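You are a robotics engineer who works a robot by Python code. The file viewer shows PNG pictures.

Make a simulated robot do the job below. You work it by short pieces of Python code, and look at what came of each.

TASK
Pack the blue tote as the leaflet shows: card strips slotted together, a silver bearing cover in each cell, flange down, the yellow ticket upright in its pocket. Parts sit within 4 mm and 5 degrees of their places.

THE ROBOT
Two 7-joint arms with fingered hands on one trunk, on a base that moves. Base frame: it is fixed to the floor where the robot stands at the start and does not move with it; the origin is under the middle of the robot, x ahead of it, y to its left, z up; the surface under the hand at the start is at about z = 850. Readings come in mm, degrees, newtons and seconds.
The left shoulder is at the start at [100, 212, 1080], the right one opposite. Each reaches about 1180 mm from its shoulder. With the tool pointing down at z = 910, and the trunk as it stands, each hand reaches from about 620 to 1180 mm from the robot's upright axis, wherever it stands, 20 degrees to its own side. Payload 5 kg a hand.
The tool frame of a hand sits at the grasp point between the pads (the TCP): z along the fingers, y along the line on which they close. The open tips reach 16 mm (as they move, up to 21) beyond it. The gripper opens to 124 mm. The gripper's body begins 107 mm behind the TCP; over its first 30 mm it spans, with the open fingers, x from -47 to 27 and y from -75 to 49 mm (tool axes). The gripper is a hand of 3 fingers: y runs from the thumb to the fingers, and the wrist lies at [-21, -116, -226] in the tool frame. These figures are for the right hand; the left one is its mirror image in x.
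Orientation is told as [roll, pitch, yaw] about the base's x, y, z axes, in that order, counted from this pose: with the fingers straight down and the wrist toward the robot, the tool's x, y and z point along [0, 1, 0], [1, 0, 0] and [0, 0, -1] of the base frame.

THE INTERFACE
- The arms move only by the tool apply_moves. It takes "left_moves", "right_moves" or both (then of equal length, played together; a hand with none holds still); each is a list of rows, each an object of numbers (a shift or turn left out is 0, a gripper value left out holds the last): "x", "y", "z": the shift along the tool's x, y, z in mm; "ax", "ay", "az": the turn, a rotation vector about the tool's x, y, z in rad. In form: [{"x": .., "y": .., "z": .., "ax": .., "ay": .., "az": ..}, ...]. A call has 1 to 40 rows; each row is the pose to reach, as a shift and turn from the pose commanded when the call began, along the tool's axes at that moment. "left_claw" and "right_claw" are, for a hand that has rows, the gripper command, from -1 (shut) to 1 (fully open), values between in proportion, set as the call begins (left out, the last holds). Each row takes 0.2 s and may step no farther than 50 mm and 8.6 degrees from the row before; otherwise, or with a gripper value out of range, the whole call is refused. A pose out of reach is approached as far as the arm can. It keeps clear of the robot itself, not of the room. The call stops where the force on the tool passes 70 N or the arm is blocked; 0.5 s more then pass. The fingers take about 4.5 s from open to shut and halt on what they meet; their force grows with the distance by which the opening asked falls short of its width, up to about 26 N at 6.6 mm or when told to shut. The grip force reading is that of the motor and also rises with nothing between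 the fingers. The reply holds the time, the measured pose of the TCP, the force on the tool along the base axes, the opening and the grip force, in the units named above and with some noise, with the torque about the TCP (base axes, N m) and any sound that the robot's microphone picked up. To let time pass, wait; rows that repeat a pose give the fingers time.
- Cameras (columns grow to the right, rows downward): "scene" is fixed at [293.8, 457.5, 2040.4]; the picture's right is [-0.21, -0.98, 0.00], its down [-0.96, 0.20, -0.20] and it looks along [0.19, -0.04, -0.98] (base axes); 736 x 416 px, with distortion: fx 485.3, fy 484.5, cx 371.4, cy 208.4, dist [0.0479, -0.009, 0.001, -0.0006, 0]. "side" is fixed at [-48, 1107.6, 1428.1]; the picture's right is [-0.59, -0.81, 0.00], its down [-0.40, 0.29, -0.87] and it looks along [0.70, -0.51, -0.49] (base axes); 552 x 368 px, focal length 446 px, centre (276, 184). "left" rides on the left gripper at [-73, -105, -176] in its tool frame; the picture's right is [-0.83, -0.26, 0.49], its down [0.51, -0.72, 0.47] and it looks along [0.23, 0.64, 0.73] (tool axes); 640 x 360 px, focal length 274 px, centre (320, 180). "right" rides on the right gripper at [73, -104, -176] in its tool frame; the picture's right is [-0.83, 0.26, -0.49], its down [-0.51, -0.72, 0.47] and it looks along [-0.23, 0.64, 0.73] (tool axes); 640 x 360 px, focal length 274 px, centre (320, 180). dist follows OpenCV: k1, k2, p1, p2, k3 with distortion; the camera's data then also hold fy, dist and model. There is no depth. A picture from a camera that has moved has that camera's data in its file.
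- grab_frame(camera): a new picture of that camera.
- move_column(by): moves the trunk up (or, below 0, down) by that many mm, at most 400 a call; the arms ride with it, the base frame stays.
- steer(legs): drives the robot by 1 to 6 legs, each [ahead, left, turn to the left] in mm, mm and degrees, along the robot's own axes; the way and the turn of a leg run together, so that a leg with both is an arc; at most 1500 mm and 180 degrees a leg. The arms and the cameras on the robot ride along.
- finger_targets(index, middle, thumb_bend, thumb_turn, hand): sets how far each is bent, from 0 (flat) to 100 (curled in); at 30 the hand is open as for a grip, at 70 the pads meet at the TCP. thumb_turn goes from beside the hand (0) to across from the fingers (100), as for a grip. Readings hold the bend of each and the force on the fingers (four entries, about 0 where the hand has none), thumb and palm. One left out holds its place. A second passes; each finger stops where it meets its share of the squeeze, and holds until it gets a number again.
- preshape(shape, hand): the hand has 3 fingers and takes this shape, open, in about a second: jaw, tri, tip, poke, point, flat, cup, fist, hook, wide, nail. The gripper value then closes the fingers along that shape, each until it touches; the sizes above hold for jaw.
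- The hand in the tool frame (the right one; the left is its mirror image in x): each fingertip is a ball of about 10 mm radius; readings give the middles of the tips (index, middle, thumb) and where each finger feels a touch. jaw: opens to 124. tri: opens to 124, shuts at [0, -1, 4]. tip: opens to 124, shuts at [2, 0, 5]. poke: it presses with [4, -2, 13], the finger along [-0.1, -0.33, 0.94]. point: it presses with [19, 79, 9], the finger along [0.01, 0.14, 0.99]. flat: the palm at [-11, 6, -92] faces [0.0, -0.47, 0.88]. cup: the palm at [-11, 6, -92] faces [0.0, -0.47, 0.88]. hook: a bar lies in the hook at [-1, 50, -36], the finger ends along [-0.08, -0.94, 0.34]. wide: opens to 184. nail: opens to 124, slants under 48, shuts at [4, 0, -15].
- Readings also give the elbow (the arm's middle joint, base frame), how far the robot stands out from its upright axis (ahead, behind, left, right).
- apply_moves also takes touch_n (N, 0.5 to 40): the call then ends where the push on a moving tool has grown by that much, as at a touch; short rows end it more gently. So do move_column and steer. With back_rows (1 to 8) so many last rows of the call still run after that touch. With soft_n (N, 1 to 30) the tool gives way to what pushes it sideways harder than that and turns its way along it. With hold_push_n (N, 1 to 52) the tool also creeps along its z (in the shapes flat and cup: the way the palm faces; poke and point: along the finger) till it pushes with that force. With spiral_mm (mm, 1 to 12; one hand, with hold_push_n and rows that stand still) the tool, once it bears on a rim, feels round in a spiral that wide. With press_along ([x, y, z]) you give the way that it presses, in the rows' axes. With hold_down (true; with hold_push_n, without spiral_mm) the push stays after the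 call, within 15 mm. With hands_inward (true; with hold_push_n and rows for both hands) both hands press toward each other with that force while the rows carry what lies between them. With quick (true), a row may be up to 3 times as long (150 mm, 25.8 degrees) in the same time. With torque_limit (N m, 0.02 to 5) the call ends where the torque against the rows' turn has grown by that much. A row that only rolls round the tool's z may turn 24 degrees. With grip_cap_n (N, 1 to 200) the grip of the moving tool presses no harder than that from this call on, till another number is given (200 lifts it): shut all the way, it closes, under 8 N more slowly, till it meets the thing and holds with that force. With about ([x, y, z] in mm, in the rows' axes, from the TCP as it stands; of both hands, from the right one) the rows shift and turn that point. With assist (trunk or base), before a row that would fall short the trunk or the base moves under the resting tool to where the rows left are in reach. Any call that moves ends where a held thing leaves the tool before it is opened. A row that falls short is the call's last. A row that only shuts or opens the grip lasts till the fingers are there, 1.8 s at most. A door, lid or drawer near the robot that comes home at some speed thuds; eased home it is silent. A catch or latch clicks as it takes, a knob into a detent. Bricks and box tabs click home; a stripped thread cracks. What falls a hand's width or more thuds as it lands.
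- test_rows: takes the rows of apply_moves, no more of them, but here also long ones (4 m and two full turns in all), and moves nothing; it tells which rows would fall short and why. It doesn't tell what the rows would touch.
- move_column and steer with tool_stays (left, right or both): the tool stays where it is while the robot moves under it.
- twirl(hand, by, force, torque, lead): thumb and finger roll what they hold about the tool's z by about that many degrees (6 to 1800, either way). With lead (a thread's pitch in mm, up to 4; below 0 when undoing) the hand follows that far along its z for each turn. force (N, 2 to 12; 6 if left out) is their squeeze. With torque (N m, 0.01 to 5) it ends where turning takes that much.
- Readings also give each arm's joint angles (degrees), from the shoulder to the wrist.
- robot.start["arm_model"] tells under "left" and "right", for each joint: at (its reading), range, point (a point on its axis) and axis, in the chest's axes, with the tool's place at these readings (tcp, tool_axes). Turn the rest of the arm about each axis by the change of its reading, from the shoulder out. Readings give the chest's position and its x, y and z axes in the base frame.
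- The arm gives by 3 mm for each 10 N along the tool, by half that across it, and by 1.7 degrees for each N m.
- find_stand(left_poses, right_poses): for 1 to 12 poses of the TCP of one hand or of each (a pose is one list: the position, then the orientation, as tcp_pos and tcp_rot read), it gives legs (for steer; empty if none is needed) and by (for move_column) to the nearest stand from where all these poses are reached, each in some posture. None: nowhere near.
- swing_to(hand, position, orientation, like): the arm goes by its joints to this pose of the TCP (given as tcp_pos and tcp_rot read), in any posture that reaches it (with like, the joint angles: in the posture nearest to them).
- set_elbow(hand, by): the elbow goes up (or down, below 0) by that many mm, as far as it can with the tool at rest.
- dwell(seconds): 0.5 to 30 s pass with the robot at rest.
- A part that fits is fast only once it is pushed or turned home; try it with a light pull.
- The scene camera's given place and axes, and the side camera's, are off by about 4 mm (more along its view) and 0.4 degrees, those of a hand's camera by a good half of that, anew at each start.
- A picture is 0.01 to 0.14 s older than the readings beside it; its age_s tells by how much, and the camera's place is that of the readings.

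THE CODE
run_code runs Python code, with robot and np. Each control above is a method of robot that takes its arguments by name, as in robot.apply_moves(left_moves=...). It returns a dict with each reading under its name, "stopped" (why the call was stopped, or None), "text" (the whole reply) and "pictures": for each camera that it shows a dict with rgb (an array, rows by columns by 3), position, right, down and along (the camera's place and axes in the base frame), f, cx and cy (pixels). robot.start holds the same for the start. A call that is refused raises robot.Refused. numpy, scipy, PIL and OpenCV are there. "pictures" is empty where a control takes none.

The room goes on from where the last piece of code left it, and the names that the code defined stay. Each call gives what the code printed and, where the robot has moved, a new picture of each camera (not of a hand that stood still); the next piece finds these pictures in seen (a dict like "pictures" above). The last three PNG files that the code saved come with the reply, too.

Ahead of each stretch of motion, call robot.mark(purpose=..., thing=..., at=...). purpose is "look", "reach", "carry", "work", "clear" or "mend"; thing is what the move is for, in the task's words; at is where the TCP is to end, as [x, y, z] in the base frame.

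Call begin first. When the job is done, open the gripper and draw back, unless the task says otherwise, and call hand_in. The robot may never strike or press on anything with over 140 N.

Request:
begin()

```text
The code runs in /workdir/runs/start0.
time: 0.0
left_tcp_pos: [348.1, 490.0, 1156.2]
left_tcp_rot: [0.1, 0.0, 0.0]
left_wrist_force: [-0.1, -0.7, 0.0]
left_ft_torque: [0.02, 0.01, 0.0]
left_grip_width: 123.7
left_gripper_force: 0.0
left_shape: jaw
left_bend: [30.0, 30.0, 30.0, 97.0]
left_finger forces: [0.1, 0.0, 0.1, 0.0, 0.0, 0.0]
left_fingertips: [[-9.0, 71.1, 3.8], [16.0, 71.0, 5.1], [-0.1, -71.6, 2.7]]
left_joint angles: [10.5, 76.1, 91.9, 131.5, 104.8, -115.2, 30.8]
left_elbow: [66.0, 685.0, 1008.4]
right_tcp_pos: [682.7, 43.5, 1160.3]
right_tcp_rot: [0.0, 0.0, 0.0]
right_wrist_force: [0.4, 0.0, -0.9]
right_ft_torque: [0.04, -0.01, -0.01]
right_grip_width: 123.8
right_gripper_force: 0.1
right_shape: jaw
right_bend: [30.0, 30.0, 30.0, 97.0]
right_finger forces: [0.1, 0.0, 0.1, 0.0, 0.1, 0.0]
right_fingertips: [[9.3, 71.0, 4.3], [-15.3, 72.0, 5.3], [0.1, -72.1, 1.9]]
right_joint angles: [133.6, 21.2, -58.4, 107.0, 66.9, -115.2, 72.9]
right_elbow: [549.5, -355.6, 1156.3]
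trunk travel left (down, up): [-269.0, 295.0]
robot x, y, heading: [-5.3, -0.6, -0.1]
stands out: [779.0, 298.0, 763.0, 442.0]
chest position: [83.9, 0.2, 1091.9]
chest axes: [[0.8043, 0.0, -0.5942], [0.0, 1.0, 0.0], [0.5942, 0.0, 0.8043]]
at 0 s; pictures: scene, right, left, side
```

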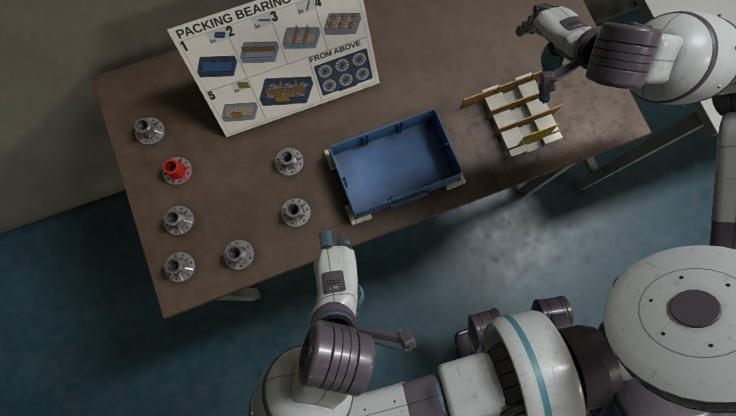

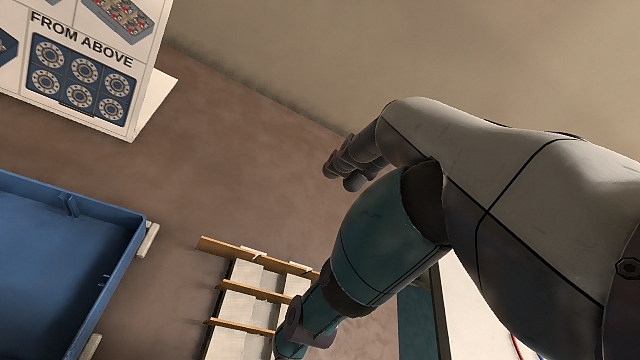

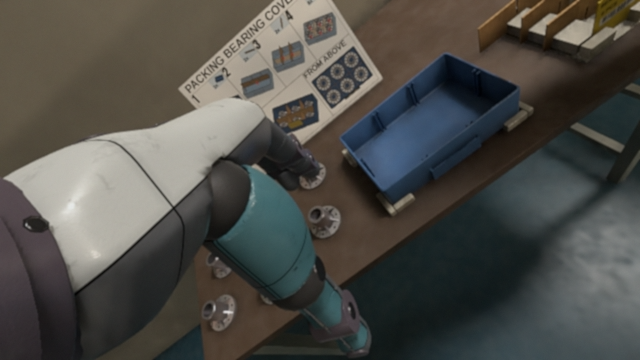

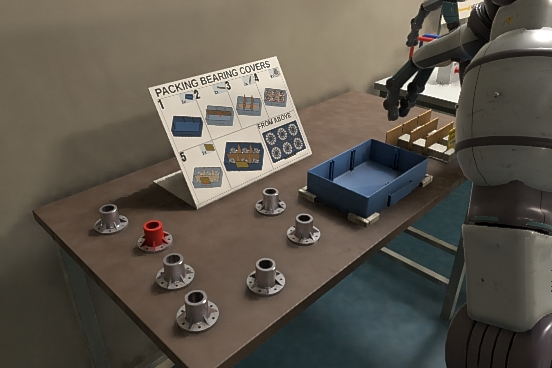

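```python
import cv2, json
from PIL import Image
print(robot.start.keys())
P=robot.start['pictures']
for k,v in P.items():
    print(k,{a:(b if a!='rgb' else b.shape) for a,b in v.items()})
def crop(p,box,s,name):
    im=p['rgb'] if isinstance(p,dict) else p
    x0,y0,x1,y1=box
    c=cv2.resize(np.ascontiguousarray(im[y0:y1,x0:x1]),None,fx=s,fy=s,interpolation=cv2.INTER_CUBIC)
    Image.fromarray(c.astype(np.uint8)).save(name)
crop(P['scene'],(160,0,390,140),6,'a.png')
crop(P['side'],(140,50,320,215),7,'b.png')
crop(P['scene'],(310,50,590,235),5,'c.png')
print(robot.start['arm_model'])
```

```text
dict_keys(['stopped', 'text', 'time', 'left_tcp_pos', 'left_tcp_rot', 'left_wrist_force', 'left_ft_torque', 'left_grip_width', 'left_gripper_force', 'left_shape', 'left_bend', 'left_finger forces', 'left_fingertips', 'left_joint angles', 'left_elbow', 'right_tcp_pos', 'right_tcp_rot', 'right_wrist_force', 'right_ft_torque', 'right_grip_width', 'right_gripper_force', 'right_shape', 'right_bend', 'right_finger forces', 'right_fingertips', 'right_joint angles', 'right_elbow', 'trunk travel left (down, up)', 'robot x, y, heading', 'stands out', 'chest position', 'chest axes', 'pictures', 'arm_model'])
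scene {'position': array([ 293.8,  457.5, 2040.4]), 'right': array([-0.2074, -0.9783,  0.    ]), 'down': array([-0.9595,  0.2034, -0.195 ]), 'along': array([ 0.1908, -0.0404, -0.9808]), 'f': 485.3, 'cx': 371.4, 'cy': 208.4, 'fy': 484.5, 'dist': array([ 0.0479, -0.009 ,  0.001 , -0.0006,  0.    ]), 'model': 'radial', 'age_s': 0.109, 'rgb': (416, 736, 3)}
right {'position': array([ 578.6,  116.5, 1336.3]), 'right': array([ 0.2606, -0.8316,  0.4904]), 'down': array([-0.7223, -0.505 , -0.4725]), 'along': array([ 0.6406, -0.231 , -0.7323]), 'f': 273.6, 'cx': 320.0, 'cy': 180.0, 'age_s': 0.122, 'rgb': (360, 640, 3)}
left {'position': array([ 244. ,  417.6, 1329.5]), 'right': array([-0.2614, -0.8302, -0.4924]), 'down': array([-0.7215,  0.507 , -0.4717]), 'along': array([ 0.6412,  0.2319, -0.7315]), 'f': 273.6, 'cx': 320.0, 'cy': 180.0, 'age_s': 0.102, 'rgb': (360, 640, 3)}
side {'position': array([ -48. , 1107.6, 1428.1]), 'right': array([-0.5921, -0.8059,  0.    ]), 'down': array([-0.3983,  0.2927, -0.8693]), 'along': array([ 0.7005, -0.5147, -0.4943]), 'f': 445.7, 'cx': 276.0, 'cy': 184.0, 'age_s': 0.127, 'rgb': (368, 552, 3)}
{'left': {'at': [10.52, 76.12, 91.92, 131.51, 104.76, -115.17, 30.83], 'range': [[-66.0, 170.0], [-23.0, 147.0], [-147.0, 147.0], [2.0, 144.0], [-164.0, 164.0], [-115.0, 115.0], [-172.0, 172.0]], 'point': [[20.0, 127.9, 0.0], [20.0, 211.7, 0.0], [26.3, 351.1, -33.9], [33.4, 684.8, -78.8], [3.3, 651.0, 59.8], [-52.7, 511.8, 319.9], [0.0, 511.8, 304.2]], 'axis': [[0.0, -1.0, 0.0], [0.9832, 0.0, 0.1825], [-0.0438, -0.9708, 0.2359], [0.9767, 0.008, 0.2144], [0.1863, 0.4638, -0.8661], [-0.1459, -0.8587, -0.4912], [-0.9586, 0.0, 0.2848]], 'slides': [False, False, False, False, False, False, False], 'tcp': [174.4, 490.4, 207.3], 'tool_axes': [[-0.0001, 1.0, 0.0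], [0.8043, 0.0001, 0.5942], [0.5942, 0.0, -0.8043]]}, 'right': {'at': [133.62, 21.16, -58.36, 107.03, 66.91, -115.17, 72.85], 'range': [[-66.0, 170.0], [-23.0, 147.0], [-147.0, 147.0], [2.0, 144.0], [-164.0, 164.0], [-115.0, 115.0], [-172.0, 172.0]], 'point': [[20.0, -128.0, 0.0], [20.0, -211.7, 0.0], [116.9, -263.5, 92.3], [338.0, -355.9, 329.0], [312.9, -237.8, 410.7], [213.5, 22.0, 524.0], [266.2, 21.9, 508.3]], 'axis': [[0.0, -1.0, 0.0], [0.6898, 0.0, -0.724], [0.6752, -0.361, 0.6433], [-0.7244, -0.4892, 0.4857], [-0.331, 0.8648, 0.3775], [0.2721, -0.2955, 0.9158], [0.9585, -0.0004, -0.285]], 'slides': [False, False, False, False, False, False, False], 'tcp': [440.6, 43.2, 411.4], 'tool_axes': [[0.0006, 1.0, 0.0006], [0.8045, -0.0009, 0.594], [0.594, 0.0001, -0.8045]]}}
at 0 s; pictures: a.png, b.png, c.png
```

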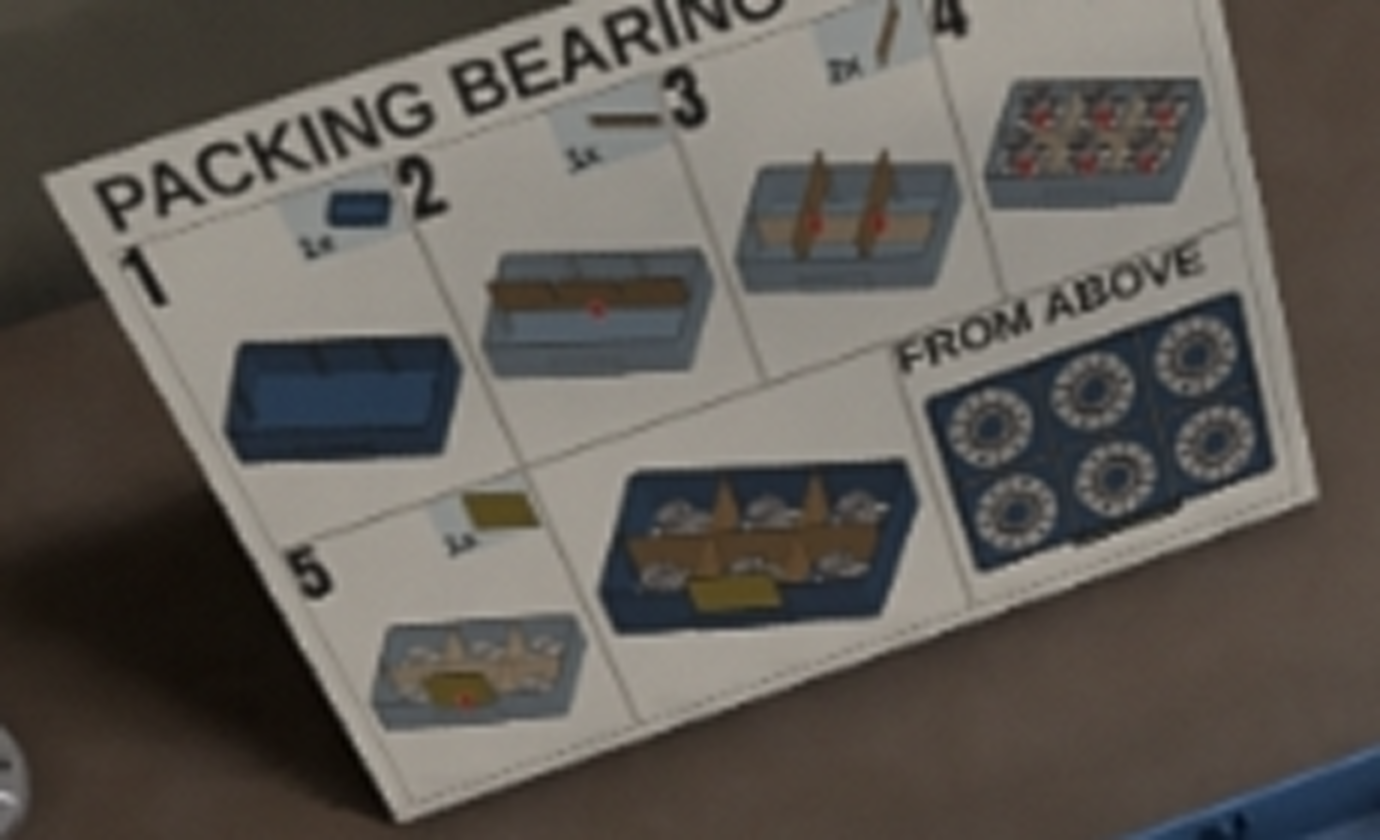

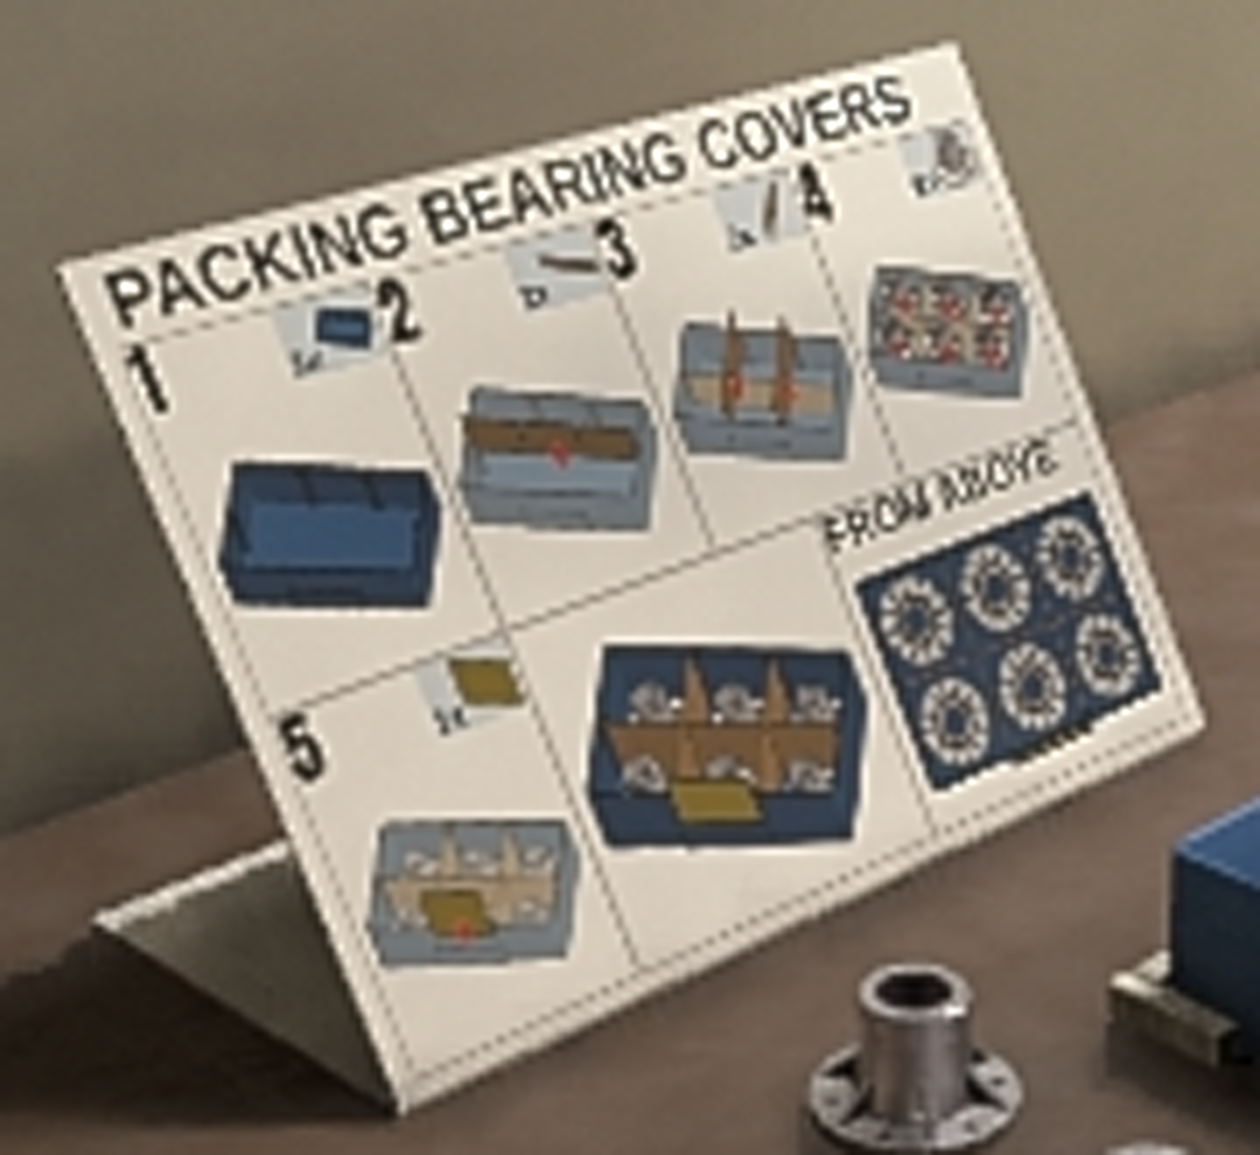

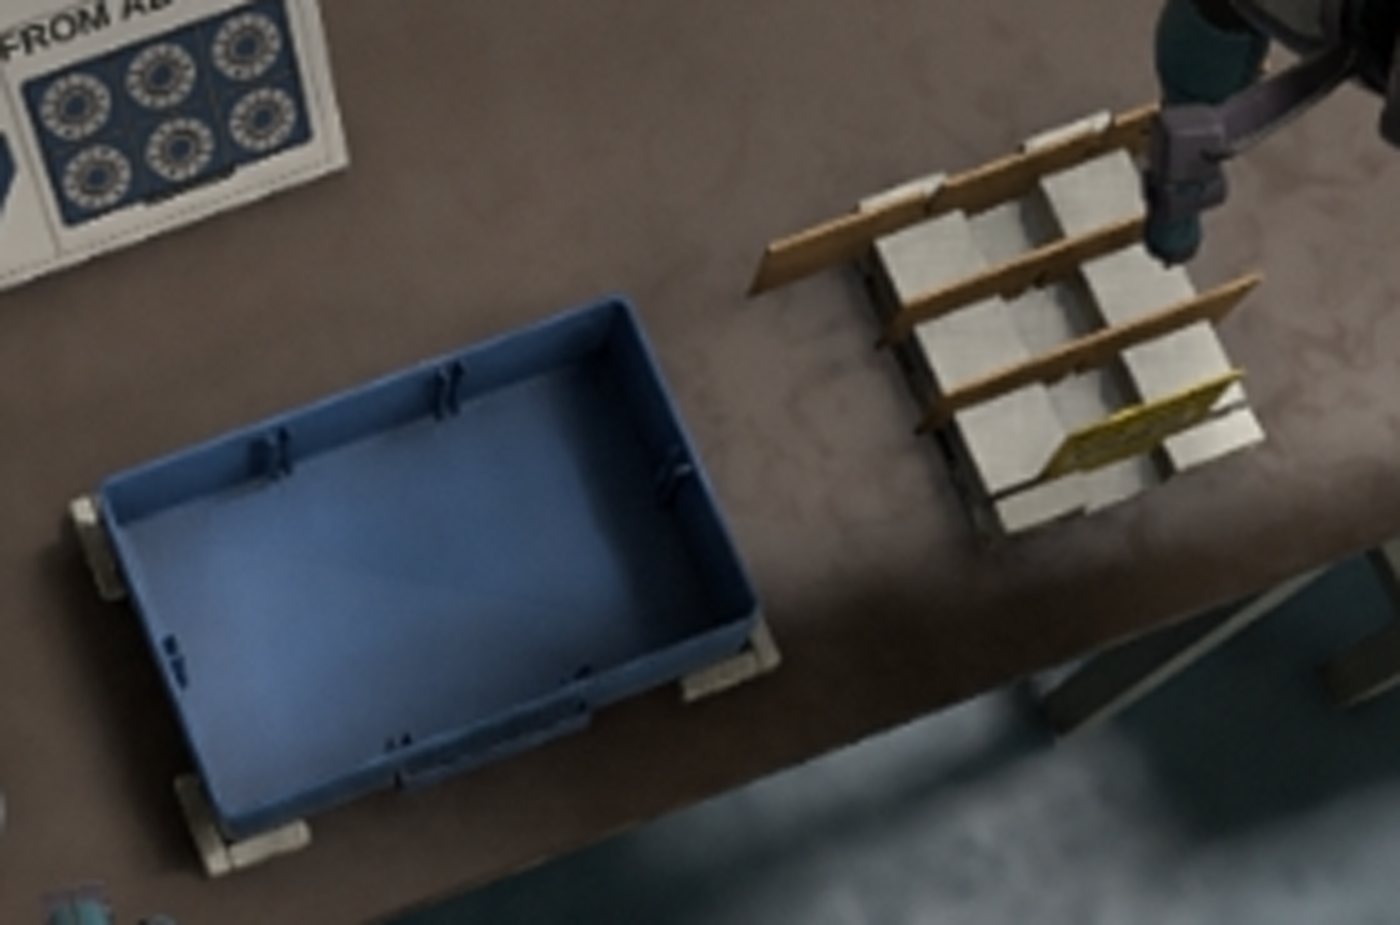

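```python
r=robot.grab_frame(camera='scene'); print(r.keys())
def grab(cam,n=6):
    ims=[]
    for i in range(n):
        r=robot.grab_frame(camera=cam)
        p=r['pictures'][cam] if 'pictures' in r else r
        ims.append(p['rgb'].astype(np.float32))
    q=dict(p); q['rgb']=np.clip(np.mean(ims,0)+0.5,0,255).astype(np.uint8); q['f32']=np.mean(ims,0)
    return q
S0={c:grab(c,8) for c in ['scene','side','left','right']}
def crop(p,box,s,name,gamma=1.0,grid=0,ret=False):
    im=p.get('f32',p['rgb']) if isinstance(p,dict) else p
    x0,y0,x1,y1=box
    c=cv2.resize(np.ascontiguousarray(im[y0:y1,x0:x1]).astype(np.float32),None,fx=s,fy=s,interpolation=cv2.INTER_CUBIC)
    c=(np.clip(c/255,0,1)**gamma*255).astype(np.uint8)
    if grid:
        for x in range((x0//grid+1)*grid,x1,grid):
            X=int((x-x0+0.5)*s); cv2.line(c,(X,0),(X,8),(255,255,0),1); cv2.putText(c,str(x),(X-12,20),0,0.4,(255,255,0),1)
        for y in range((y0//grid+1)*grid,y1,grid):
            Y=int((y-y0+0.5)*s); cv2.line(c,(0,Y),(8,Y),(255,255,0),1); cv2.putText(c,str(y),(10,Y+4),0,0.4,(255,255,0),1)
    if ret: return c
    Image.fromarray(c).save(name)
crop(S0['right'],(0,150,340,360),4,'a.png',0.7,20)
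crop(S0['left'],(330,0,640,230),4,'b.png',0.7,20)
crop(S0['side'],(290,95,470,235),7,'c.png',0.7,10)
```

```text
dict_keys(['stopped', 'text', 'taken', 'pictures'])
at 0 s; pictures: a.png, b.png, c.png
```

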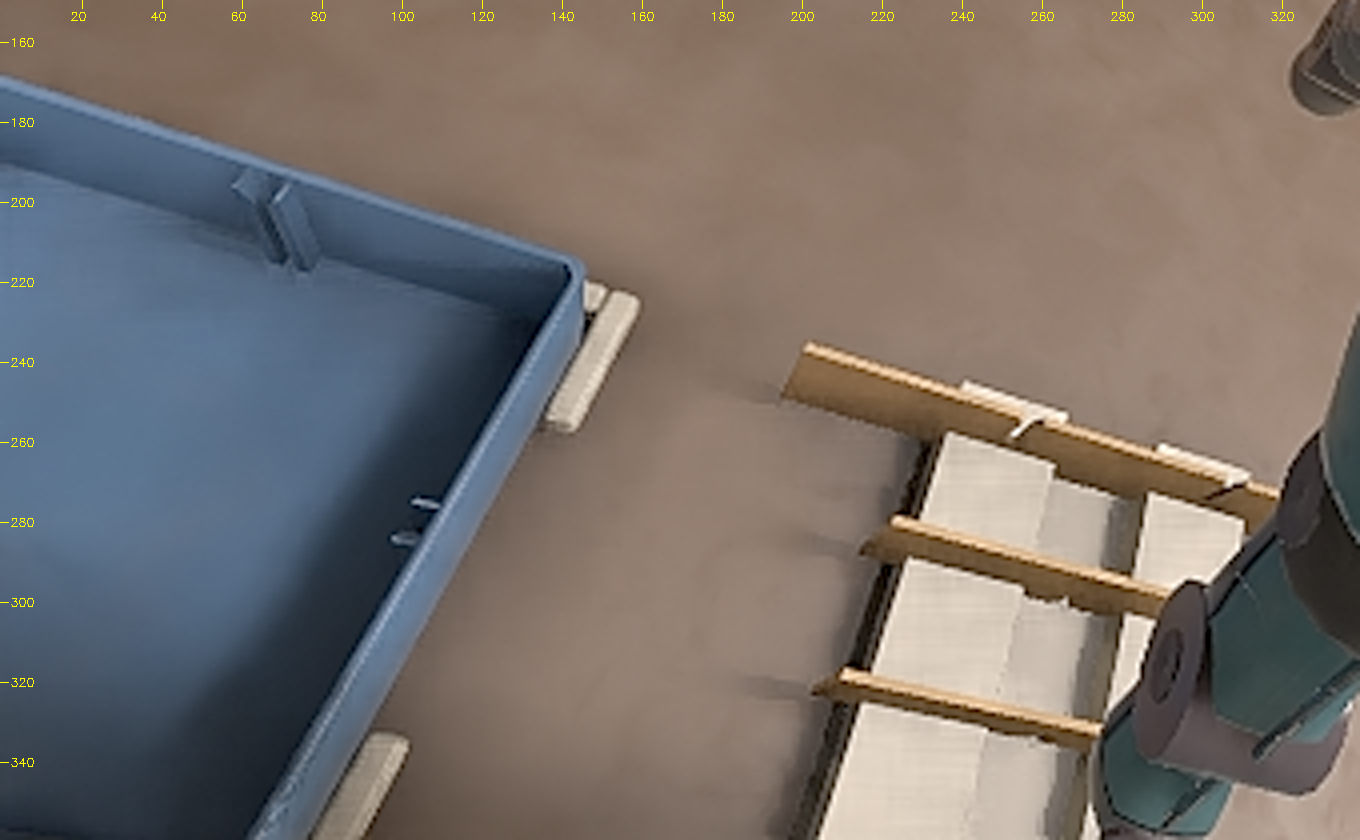

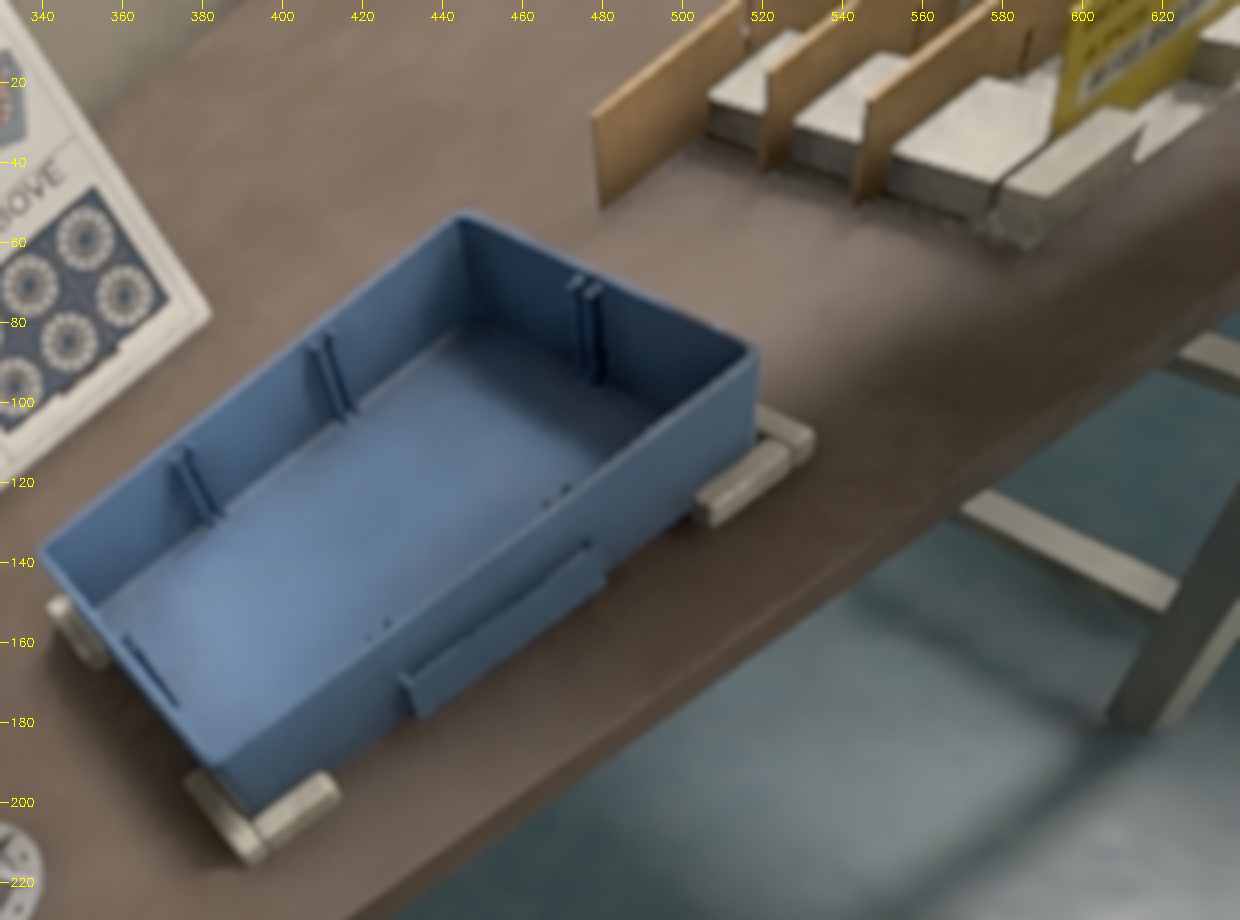

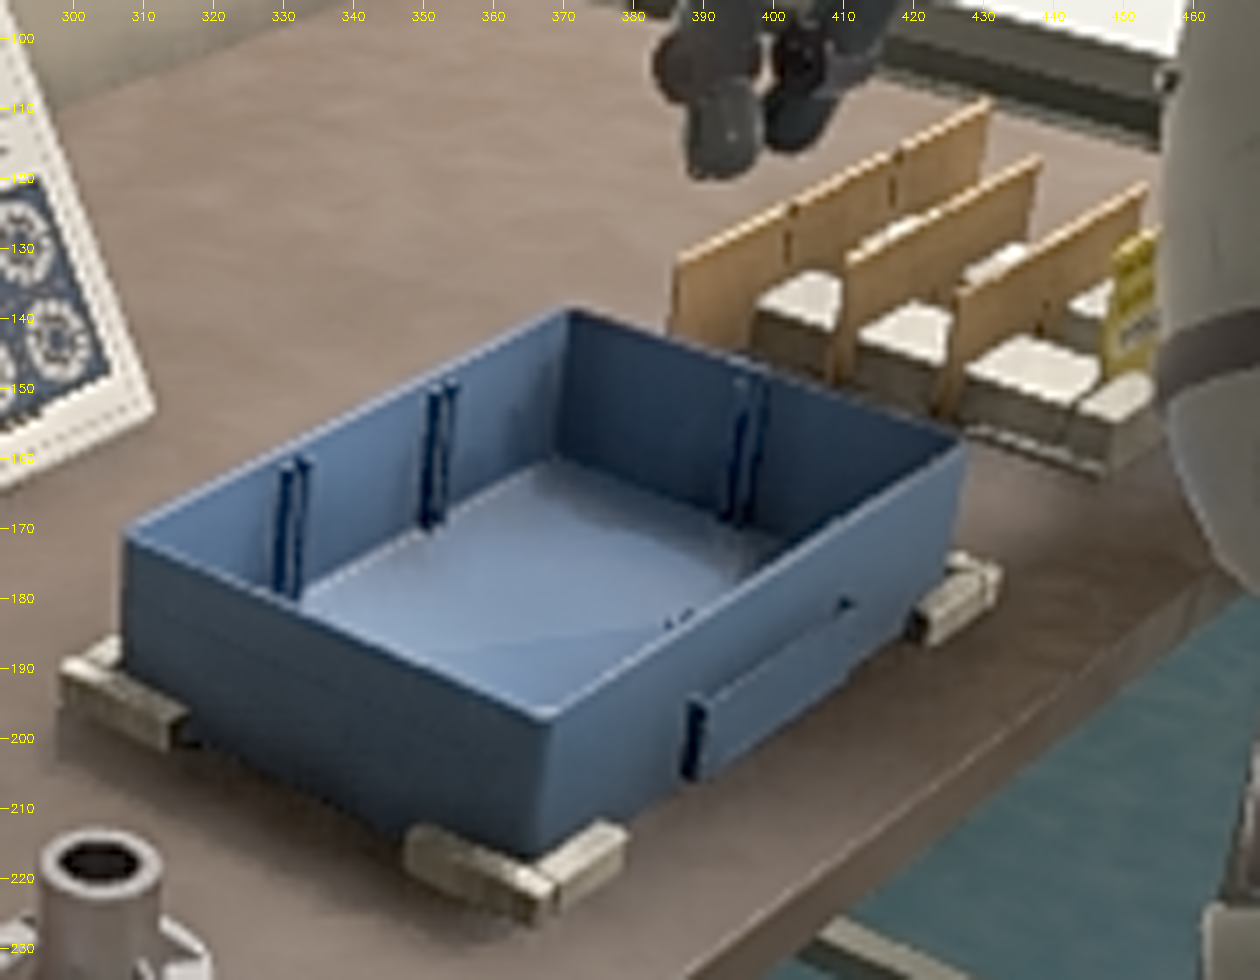

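```python
from scipy.spatial.transform import Rotation as Rot
from scipy.optimize import least_squares
np.set_printoptions(precision=2,suppress=True,linewidth=160)
def camR(p): 
    R=np.array([p['right'],p['down'],p['along']],float)
    U,_,Vt=np.linalg.svd(R); return U@Vt
def proj(p,X):
    X=np.atleast_2d(np.array(X,float)); c=(X-p['position'])@camR(p).T
    x=c[:,0]/c[:,2]; y=c[:,1]/c[:,2]
    if 'dist' in p:
        k1,k2,p1,p2,k3=p['dist']; r2=x*x+y*y; k=1+k1*r2+k2*r2**2+k3*r2**3
        x,y=x*k+2*p1*x*y+p2*(r2+2*x*x), y*k+p1*(r2+2*y*y)+2*p2*x*y
    return np.stack([p['f']*x+p['cx'],p.get('fy',p['f'])*y+p['cy']],1)
def ray(p,uv):
    x=(uv[0]-p['cx'])/p['f']; y=(uv[1]-p['cy'])/p.get('fy',p['f'])
    if 'dist' in p:
        x,y=cv2.undistortPoints(np.array([[[x,y]]],float),np.eye(3),np.array(p['dist'],float))[0,0]
    d=camR(p).T@np.array([x,y,1.]); return d/np.linalg.norm(d)
def onz(p,uv,z):
    d=ray(p,uv); return p['position']+d*(z-p['position'][2])/d[2]
def tri(obs):
    A=np.zeros((3,3));b=np.zeros(3)
    for p,uv in obs:
        d=ray(p,uv);M=np.eye(3)-np.outer(d,d);A+=M;b+=M@p['position']
    X=np.linalg.solve(A,b)
    return X,[np.round(proj(p,X)[0]-uv,1) for p,uv in obs]
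sc=lambda X,Y:(S0['scene'],np.array([310+X/5,50+Y/5]))
sd=lambda X,Y:(S0['side'],np.array([290+X/7,95+Y/7]))
lf=lambda X,Y:(S0['left'],np.array([330+X/4,Y/4]))
rt=lambda X,Y:(S0['right'],np.array([X/4,150+Y/4]))
O={'FL':[sc(98,484),sd(120,532),lf(40,549)],
'FR':[sc(624,291),sd(570,306),lf(463,208),rt(587,262)],
'NR':[sc(762,613),sd(967,436),lf(762,346)],
'NL':[sc(222,828),sd(545,724),lf(216,768)],
'long_l':[sc(769,245),sd(678,262),lf(594,116),rt(806,346)],
'long_lb':[sc(749,295),lf(601,208),rt(781,398)],
'long_s1':[sc(938,184),sd(790,203),rt(1035,417)],
's1_l':[sc(902,308),sd(850,258),lf(770,73),rt(894,519)],
's2_l':[sc(945,398),sd(962,292),lf(868,103),rt(843,673)],
's2_r':[sc(1260,275),sd(1143,183)],
'tick_l':[sc(1072,433),sd(1118,245)],
'pock_l':[sc(400,786),sd(705,708),lf(413,688)],
}
for k,o in O.items(): print(k,*tri(o))
crop(S0['scene'],(120,105,320,295),6,'a.png',0.7,10)
crop(S0['side'],(80,175,330,345),5,'b.png',0.7,10)
crop(S0['scene'],(450,60,580,170),10,'c.png',0.7,10)
```

```text
FL [682.85 475.58 916.05] [array([ 1.2, -0.4]), array([0.2, 0.3]), array([-1.4,  0.5])]
FR [724.79 204.19 916.91] [array([1.1, 0.2]), array([0.3, 0. ]), array([-1.5,  0.9]), array([ 0.3, -0.8])]
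NR [551.61 178.64 919.71] [array([0.9, 0. ]), array([0.5, 0. ]), array([-2.4,  0.7])]
NL [504.84 450.22 916.52] [array([ 1.4, -0.8]), array([0.3, 0.2]), array([-2. ,  1.3])]
long_l [734.46 127.82 912.61] [array([1.1, 0.4]), array([0.4, 0.3]), array([-1.1,  0.3]), array([-0.1, -1.5])]
long_lb [732.06 127.54 855.8 ] [array([1.3, 0.4]), array([-0.2,  0.6]), array([-0.4, -1.9])]
long_s1 [748.92  39.32 913.29] [array([0.7, 0. ]), array([0.4, 0.3]), array([-0.7, -1.7])]
s1_l [690.32  71.46 914.34] [array([ 1.4, -0.5]), array([0.5, 0.6]), array([-1.1, -0.2]), array([-1.7, -0.8])]
s2_l [640.74  63.55 914.22] [array([ 1.1, -0.4]), array([0.3, 0.7]), array([-0.2, -0.8]), array([-1.9, -0.9])]
s2_r [668.66 -98.16 916.82] [array([-0.1, -0.1]), array([0.1, 0. ])]
tick_l [603.15  20.97 939.05] [array([-0., -0.]), array([0., 0.])]
pock_l [511.74 361.29 886.72] [array([ 1.6, -0.3]), array([0.6, 0.3]), array([-2.8,  0.7])]
at 0 s; pictures: a.png, b.png, c.png
```

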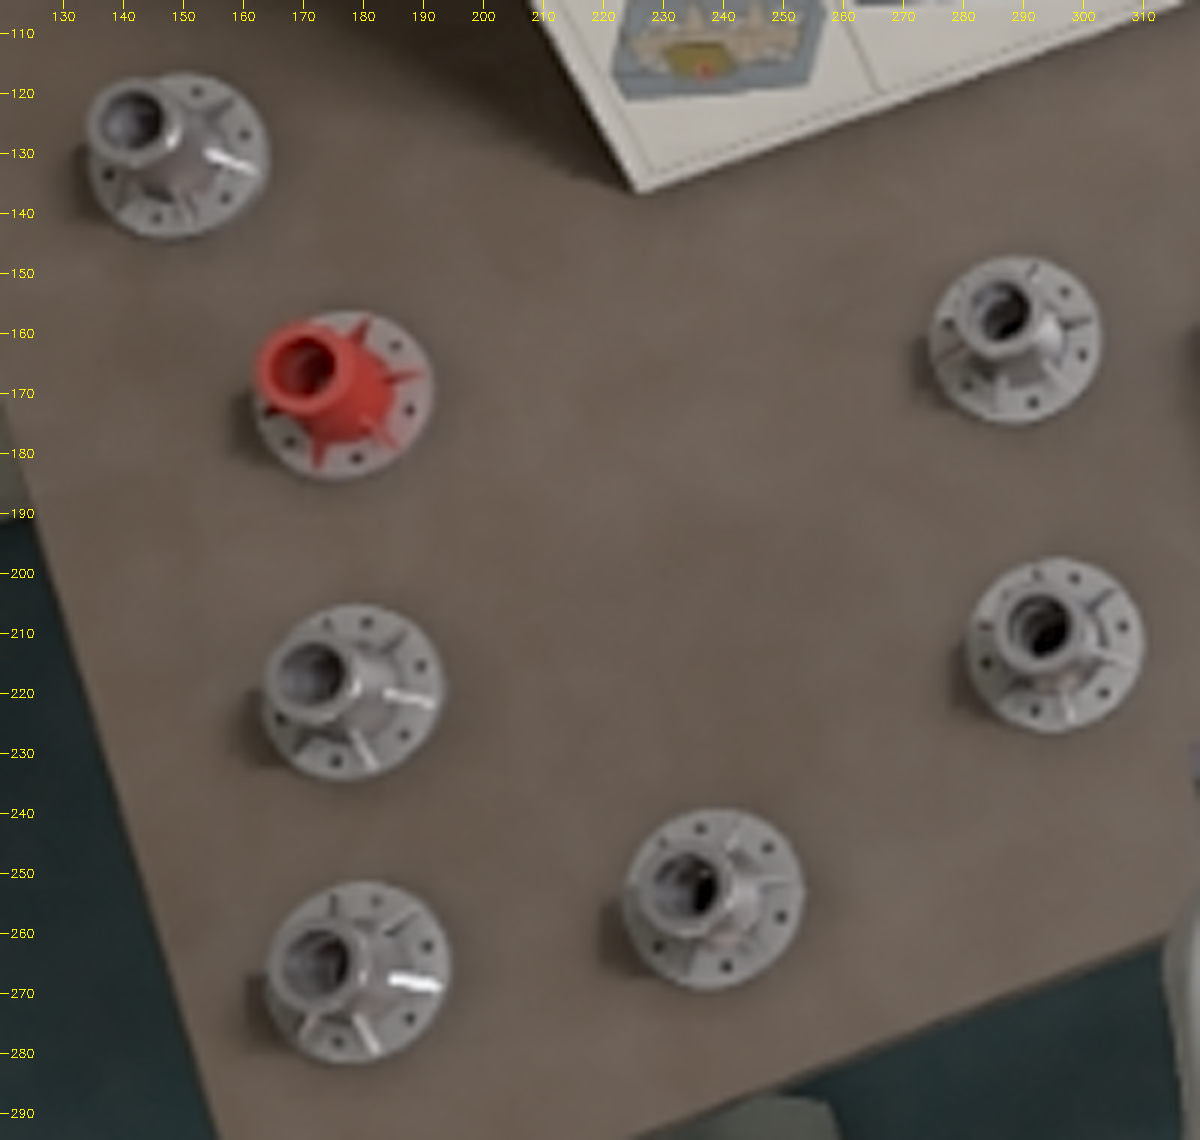

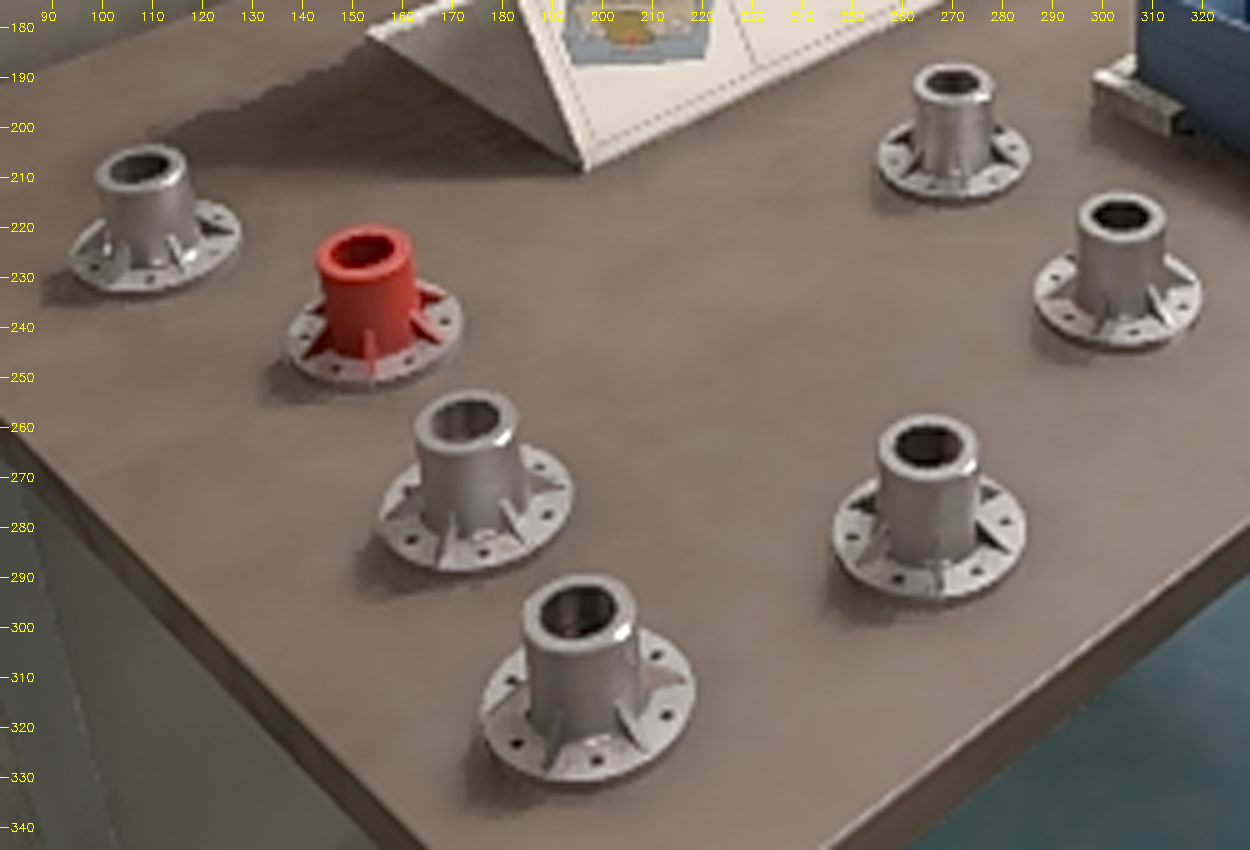

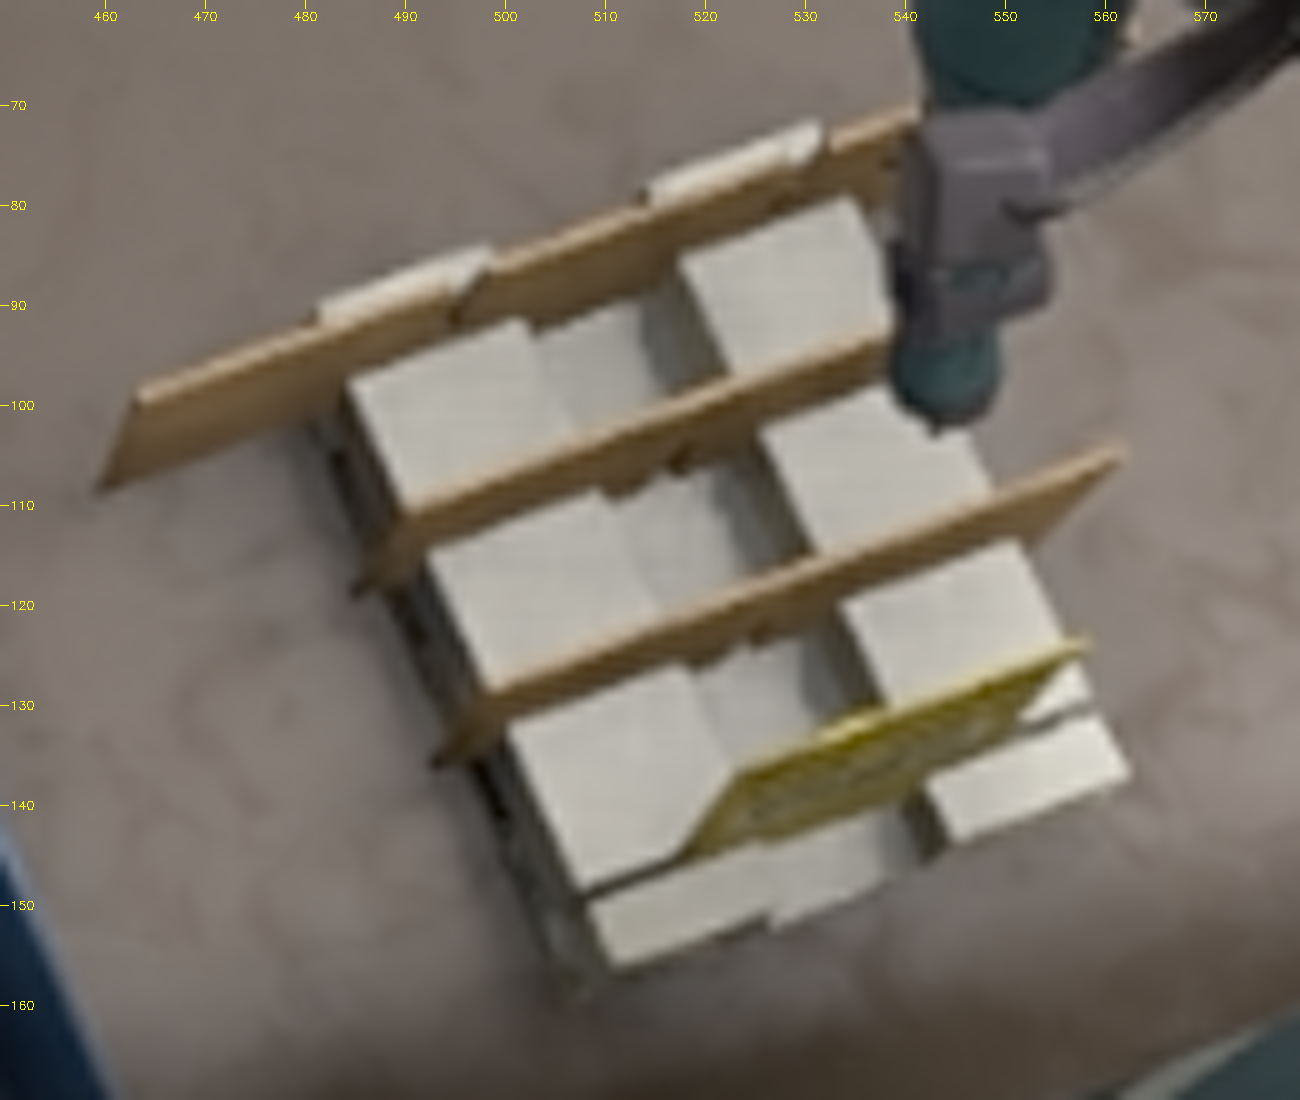

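```python
sc2=lambda X,Y:(S0['scene'],np.array([120+X/6,105+Y/6]))
sd2=lambda X,Y:(S0['side'],np.array([80+X/5,175+Y/5]))
CO={'A':([sc2(1001,310),sd2(953,83)],[sc2(1016,340),sd2(954,157)]),
'B':([sc2(1040,625),sd2(1122,216)],[sc2(1056,644),sd2(1118,296)]),
'C':([sc2(685,885),sd2(928,445)],[sc2(714,899),sd2(930,533)]),
'D':([sc2(317,961),sd2(578,610)],[sc2(360,972),sd2(589,703)]),
'E':([sc2(312,675),sd2(466,419)],[sc2(354,692),sd2(477,505)]),
'F':([sc2(134,120),sd2(141,168)],[sc2(179,155),sd2(157,245)]),
'red':([sc2(303,367),sd2(364,251)],[sc2(344,394),sd2(376,329)])}
for k,(a,b) in CO.items(): print(k,*tri(a),*tri(b))
print(np.linalg.norm(onz(*sd2(833,530),855)-onz(*sd2(1027,530),855)), np.linalg.norm(onz(*sd2(878,447),895)-onz(*sd2(978,447),895)))
R0=np.array([[0,1,0],[1,0,0],[0,0,-1.]]).T
def Rof(rpy): return Rot.from_euler('xyz',rpy,degrees=True).as_matrix()@R0
def rpyof(R): return Rot.from_matrix(R@R0.T).as_euler('xyz',degrees=True)
CMD={h:(np.array(robot.start[h+'_tcp_pos'],float),Rof(robot.start[h+'_tcp_rot'])) for h in ['left','right']}
def row(h,p,R,base=None):
    p0,Rr=base or CMD[h]
    d=Rr.T@(np.array(p,float)-p0); w=Rot.from_matrix(Rr.T@R).as_rotvec()
    return dict(x=float(d[0]),y=float(d[1]),z=float(d[2]),ax=float(w[0]),ay=float(w[1]),az=float(w[2]))
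def test(h,poses):
    r=robot.test_rows(**{h+'_moves':[row(h,q[:3],Rof(q[3:])) for q in poses]})
    print(h,r['text']); return r
r=test('right',[[755,-3,960,0,0,9],[755,-3,900,0,0,9],[755,-3,990,0,0,9],[616,327,990,0,0,9],[616,327,900,0,0,9]])
print(r.keys())
r=test('right',[[705,-10,900,0,0,9],[705,-10,990,0,0,9],[609,371,990,0,0,99],[609,371,900,0,0,99]])
r=test('right',[[605,-25,920,0,0,9],[605,-25,1000,0,0,9],[520,312,1000,0,0,9],[520,312,930,0,0,9]])
r=test('left',[[690,580,960,0,0,0],[690,580,880,0,0,0],[690,580,980,0,0,0],[674,247,980,0,0,-36],[674,247,885,0,0,-36]])
print(robot.find_stand(right_poses=[[755,-3,900,0,0,9],[616,327,990,0,0,9],[616,327,900,0,0,9],[609,371,990,0,0,99],[605,-25,1000,0,0,9],[520,312,1000,0,0,9]]))
```

```text
A [685.34 585.59 896.18] [array([0.3, 0.2]), array([-0.4, -0.1])] [684.68 586.1  855.72] [array([0.4, 0.3]), array([-0.5, -0.2])]
B [552.28 593.1  896.62] [array([0.4, 0.3]), array([-0.6, -0.2])] [552.65 593.17 854.55] [array([0.4, 0.3]), array([-0.5, -0.2])]
C [478.39 746.38 897.21] [array([0.6, 0.4]), array([-0.8, -0.3])] [477.25 746.57 855.63] [array([0.5, 0.3]), array([-0.7, -0.3])]
D [479.07 889.02 896.57] [array([0.7, 0.4]), array([-1. , -0.4])] [478.16 889.17 854.33] [array([0.5, 0.3]), array([-0.8, -0.3])]
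E [591.85 876.49 897.54] [array([0.5, 0.3]), array([-0.7, -0.3])] [592.49 876.6  855.29] [array([0.4, 0.2]), array([-0.6, -0.2])]
F [837.6  916.82 896.27] [array([0.5, 0.2]), array([-0.5, -0.2])] [837.92 917.11 855.05] [array([0.4, 0.2]), array([-0.5, -0.2])]
red [718.54 863.55 896.99] [array([0.6, 0.3]), array([-0.7, -0.3])] [718.87 863.45 856.36] [array([0.4, 0.2]), array([-0.5, -0.2])]
72.99444114479132 36.74024168289459
right every row is in reach
right fingertips at the last pose, as now bent (base frame): [[685.0, 347.0, 897.0], [690.0, 322.0, 896.0], [545.0, 316.0, 899.0]]
dict_keys(['stopped', 'text', 'every row is in reach', 'right fingertips at the last pose, as now bent (base frame)', 'pictures'])
right every row is in reach
right fingertips at the last pose, as now bent (base frame): [[590.0, 440.0, 897.0], [614.0, 444.0, 896.0], [621.0, 300.0, 899.0]]
right every row is in reach
right fingertips at the last pose, as now bent (base frame): [[589.0, 332.0, 927.0], [594.0, 307.0, 926.0], [449.0, 301.0, 929.0]]
left every row is in reach
left fingertips at the last pose, as now bent (base frame): [[726.0, 198.0, 880.0], [740.0, 218.0, 879.0], [615.0, 289.0, 882.0]]
{'stopped': None, 'text': 'legs: []\nby: 0.0', 'legs': [], 'by': 0.0, 'pictures': {}}
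at 0 s; pictures: scene, side
```

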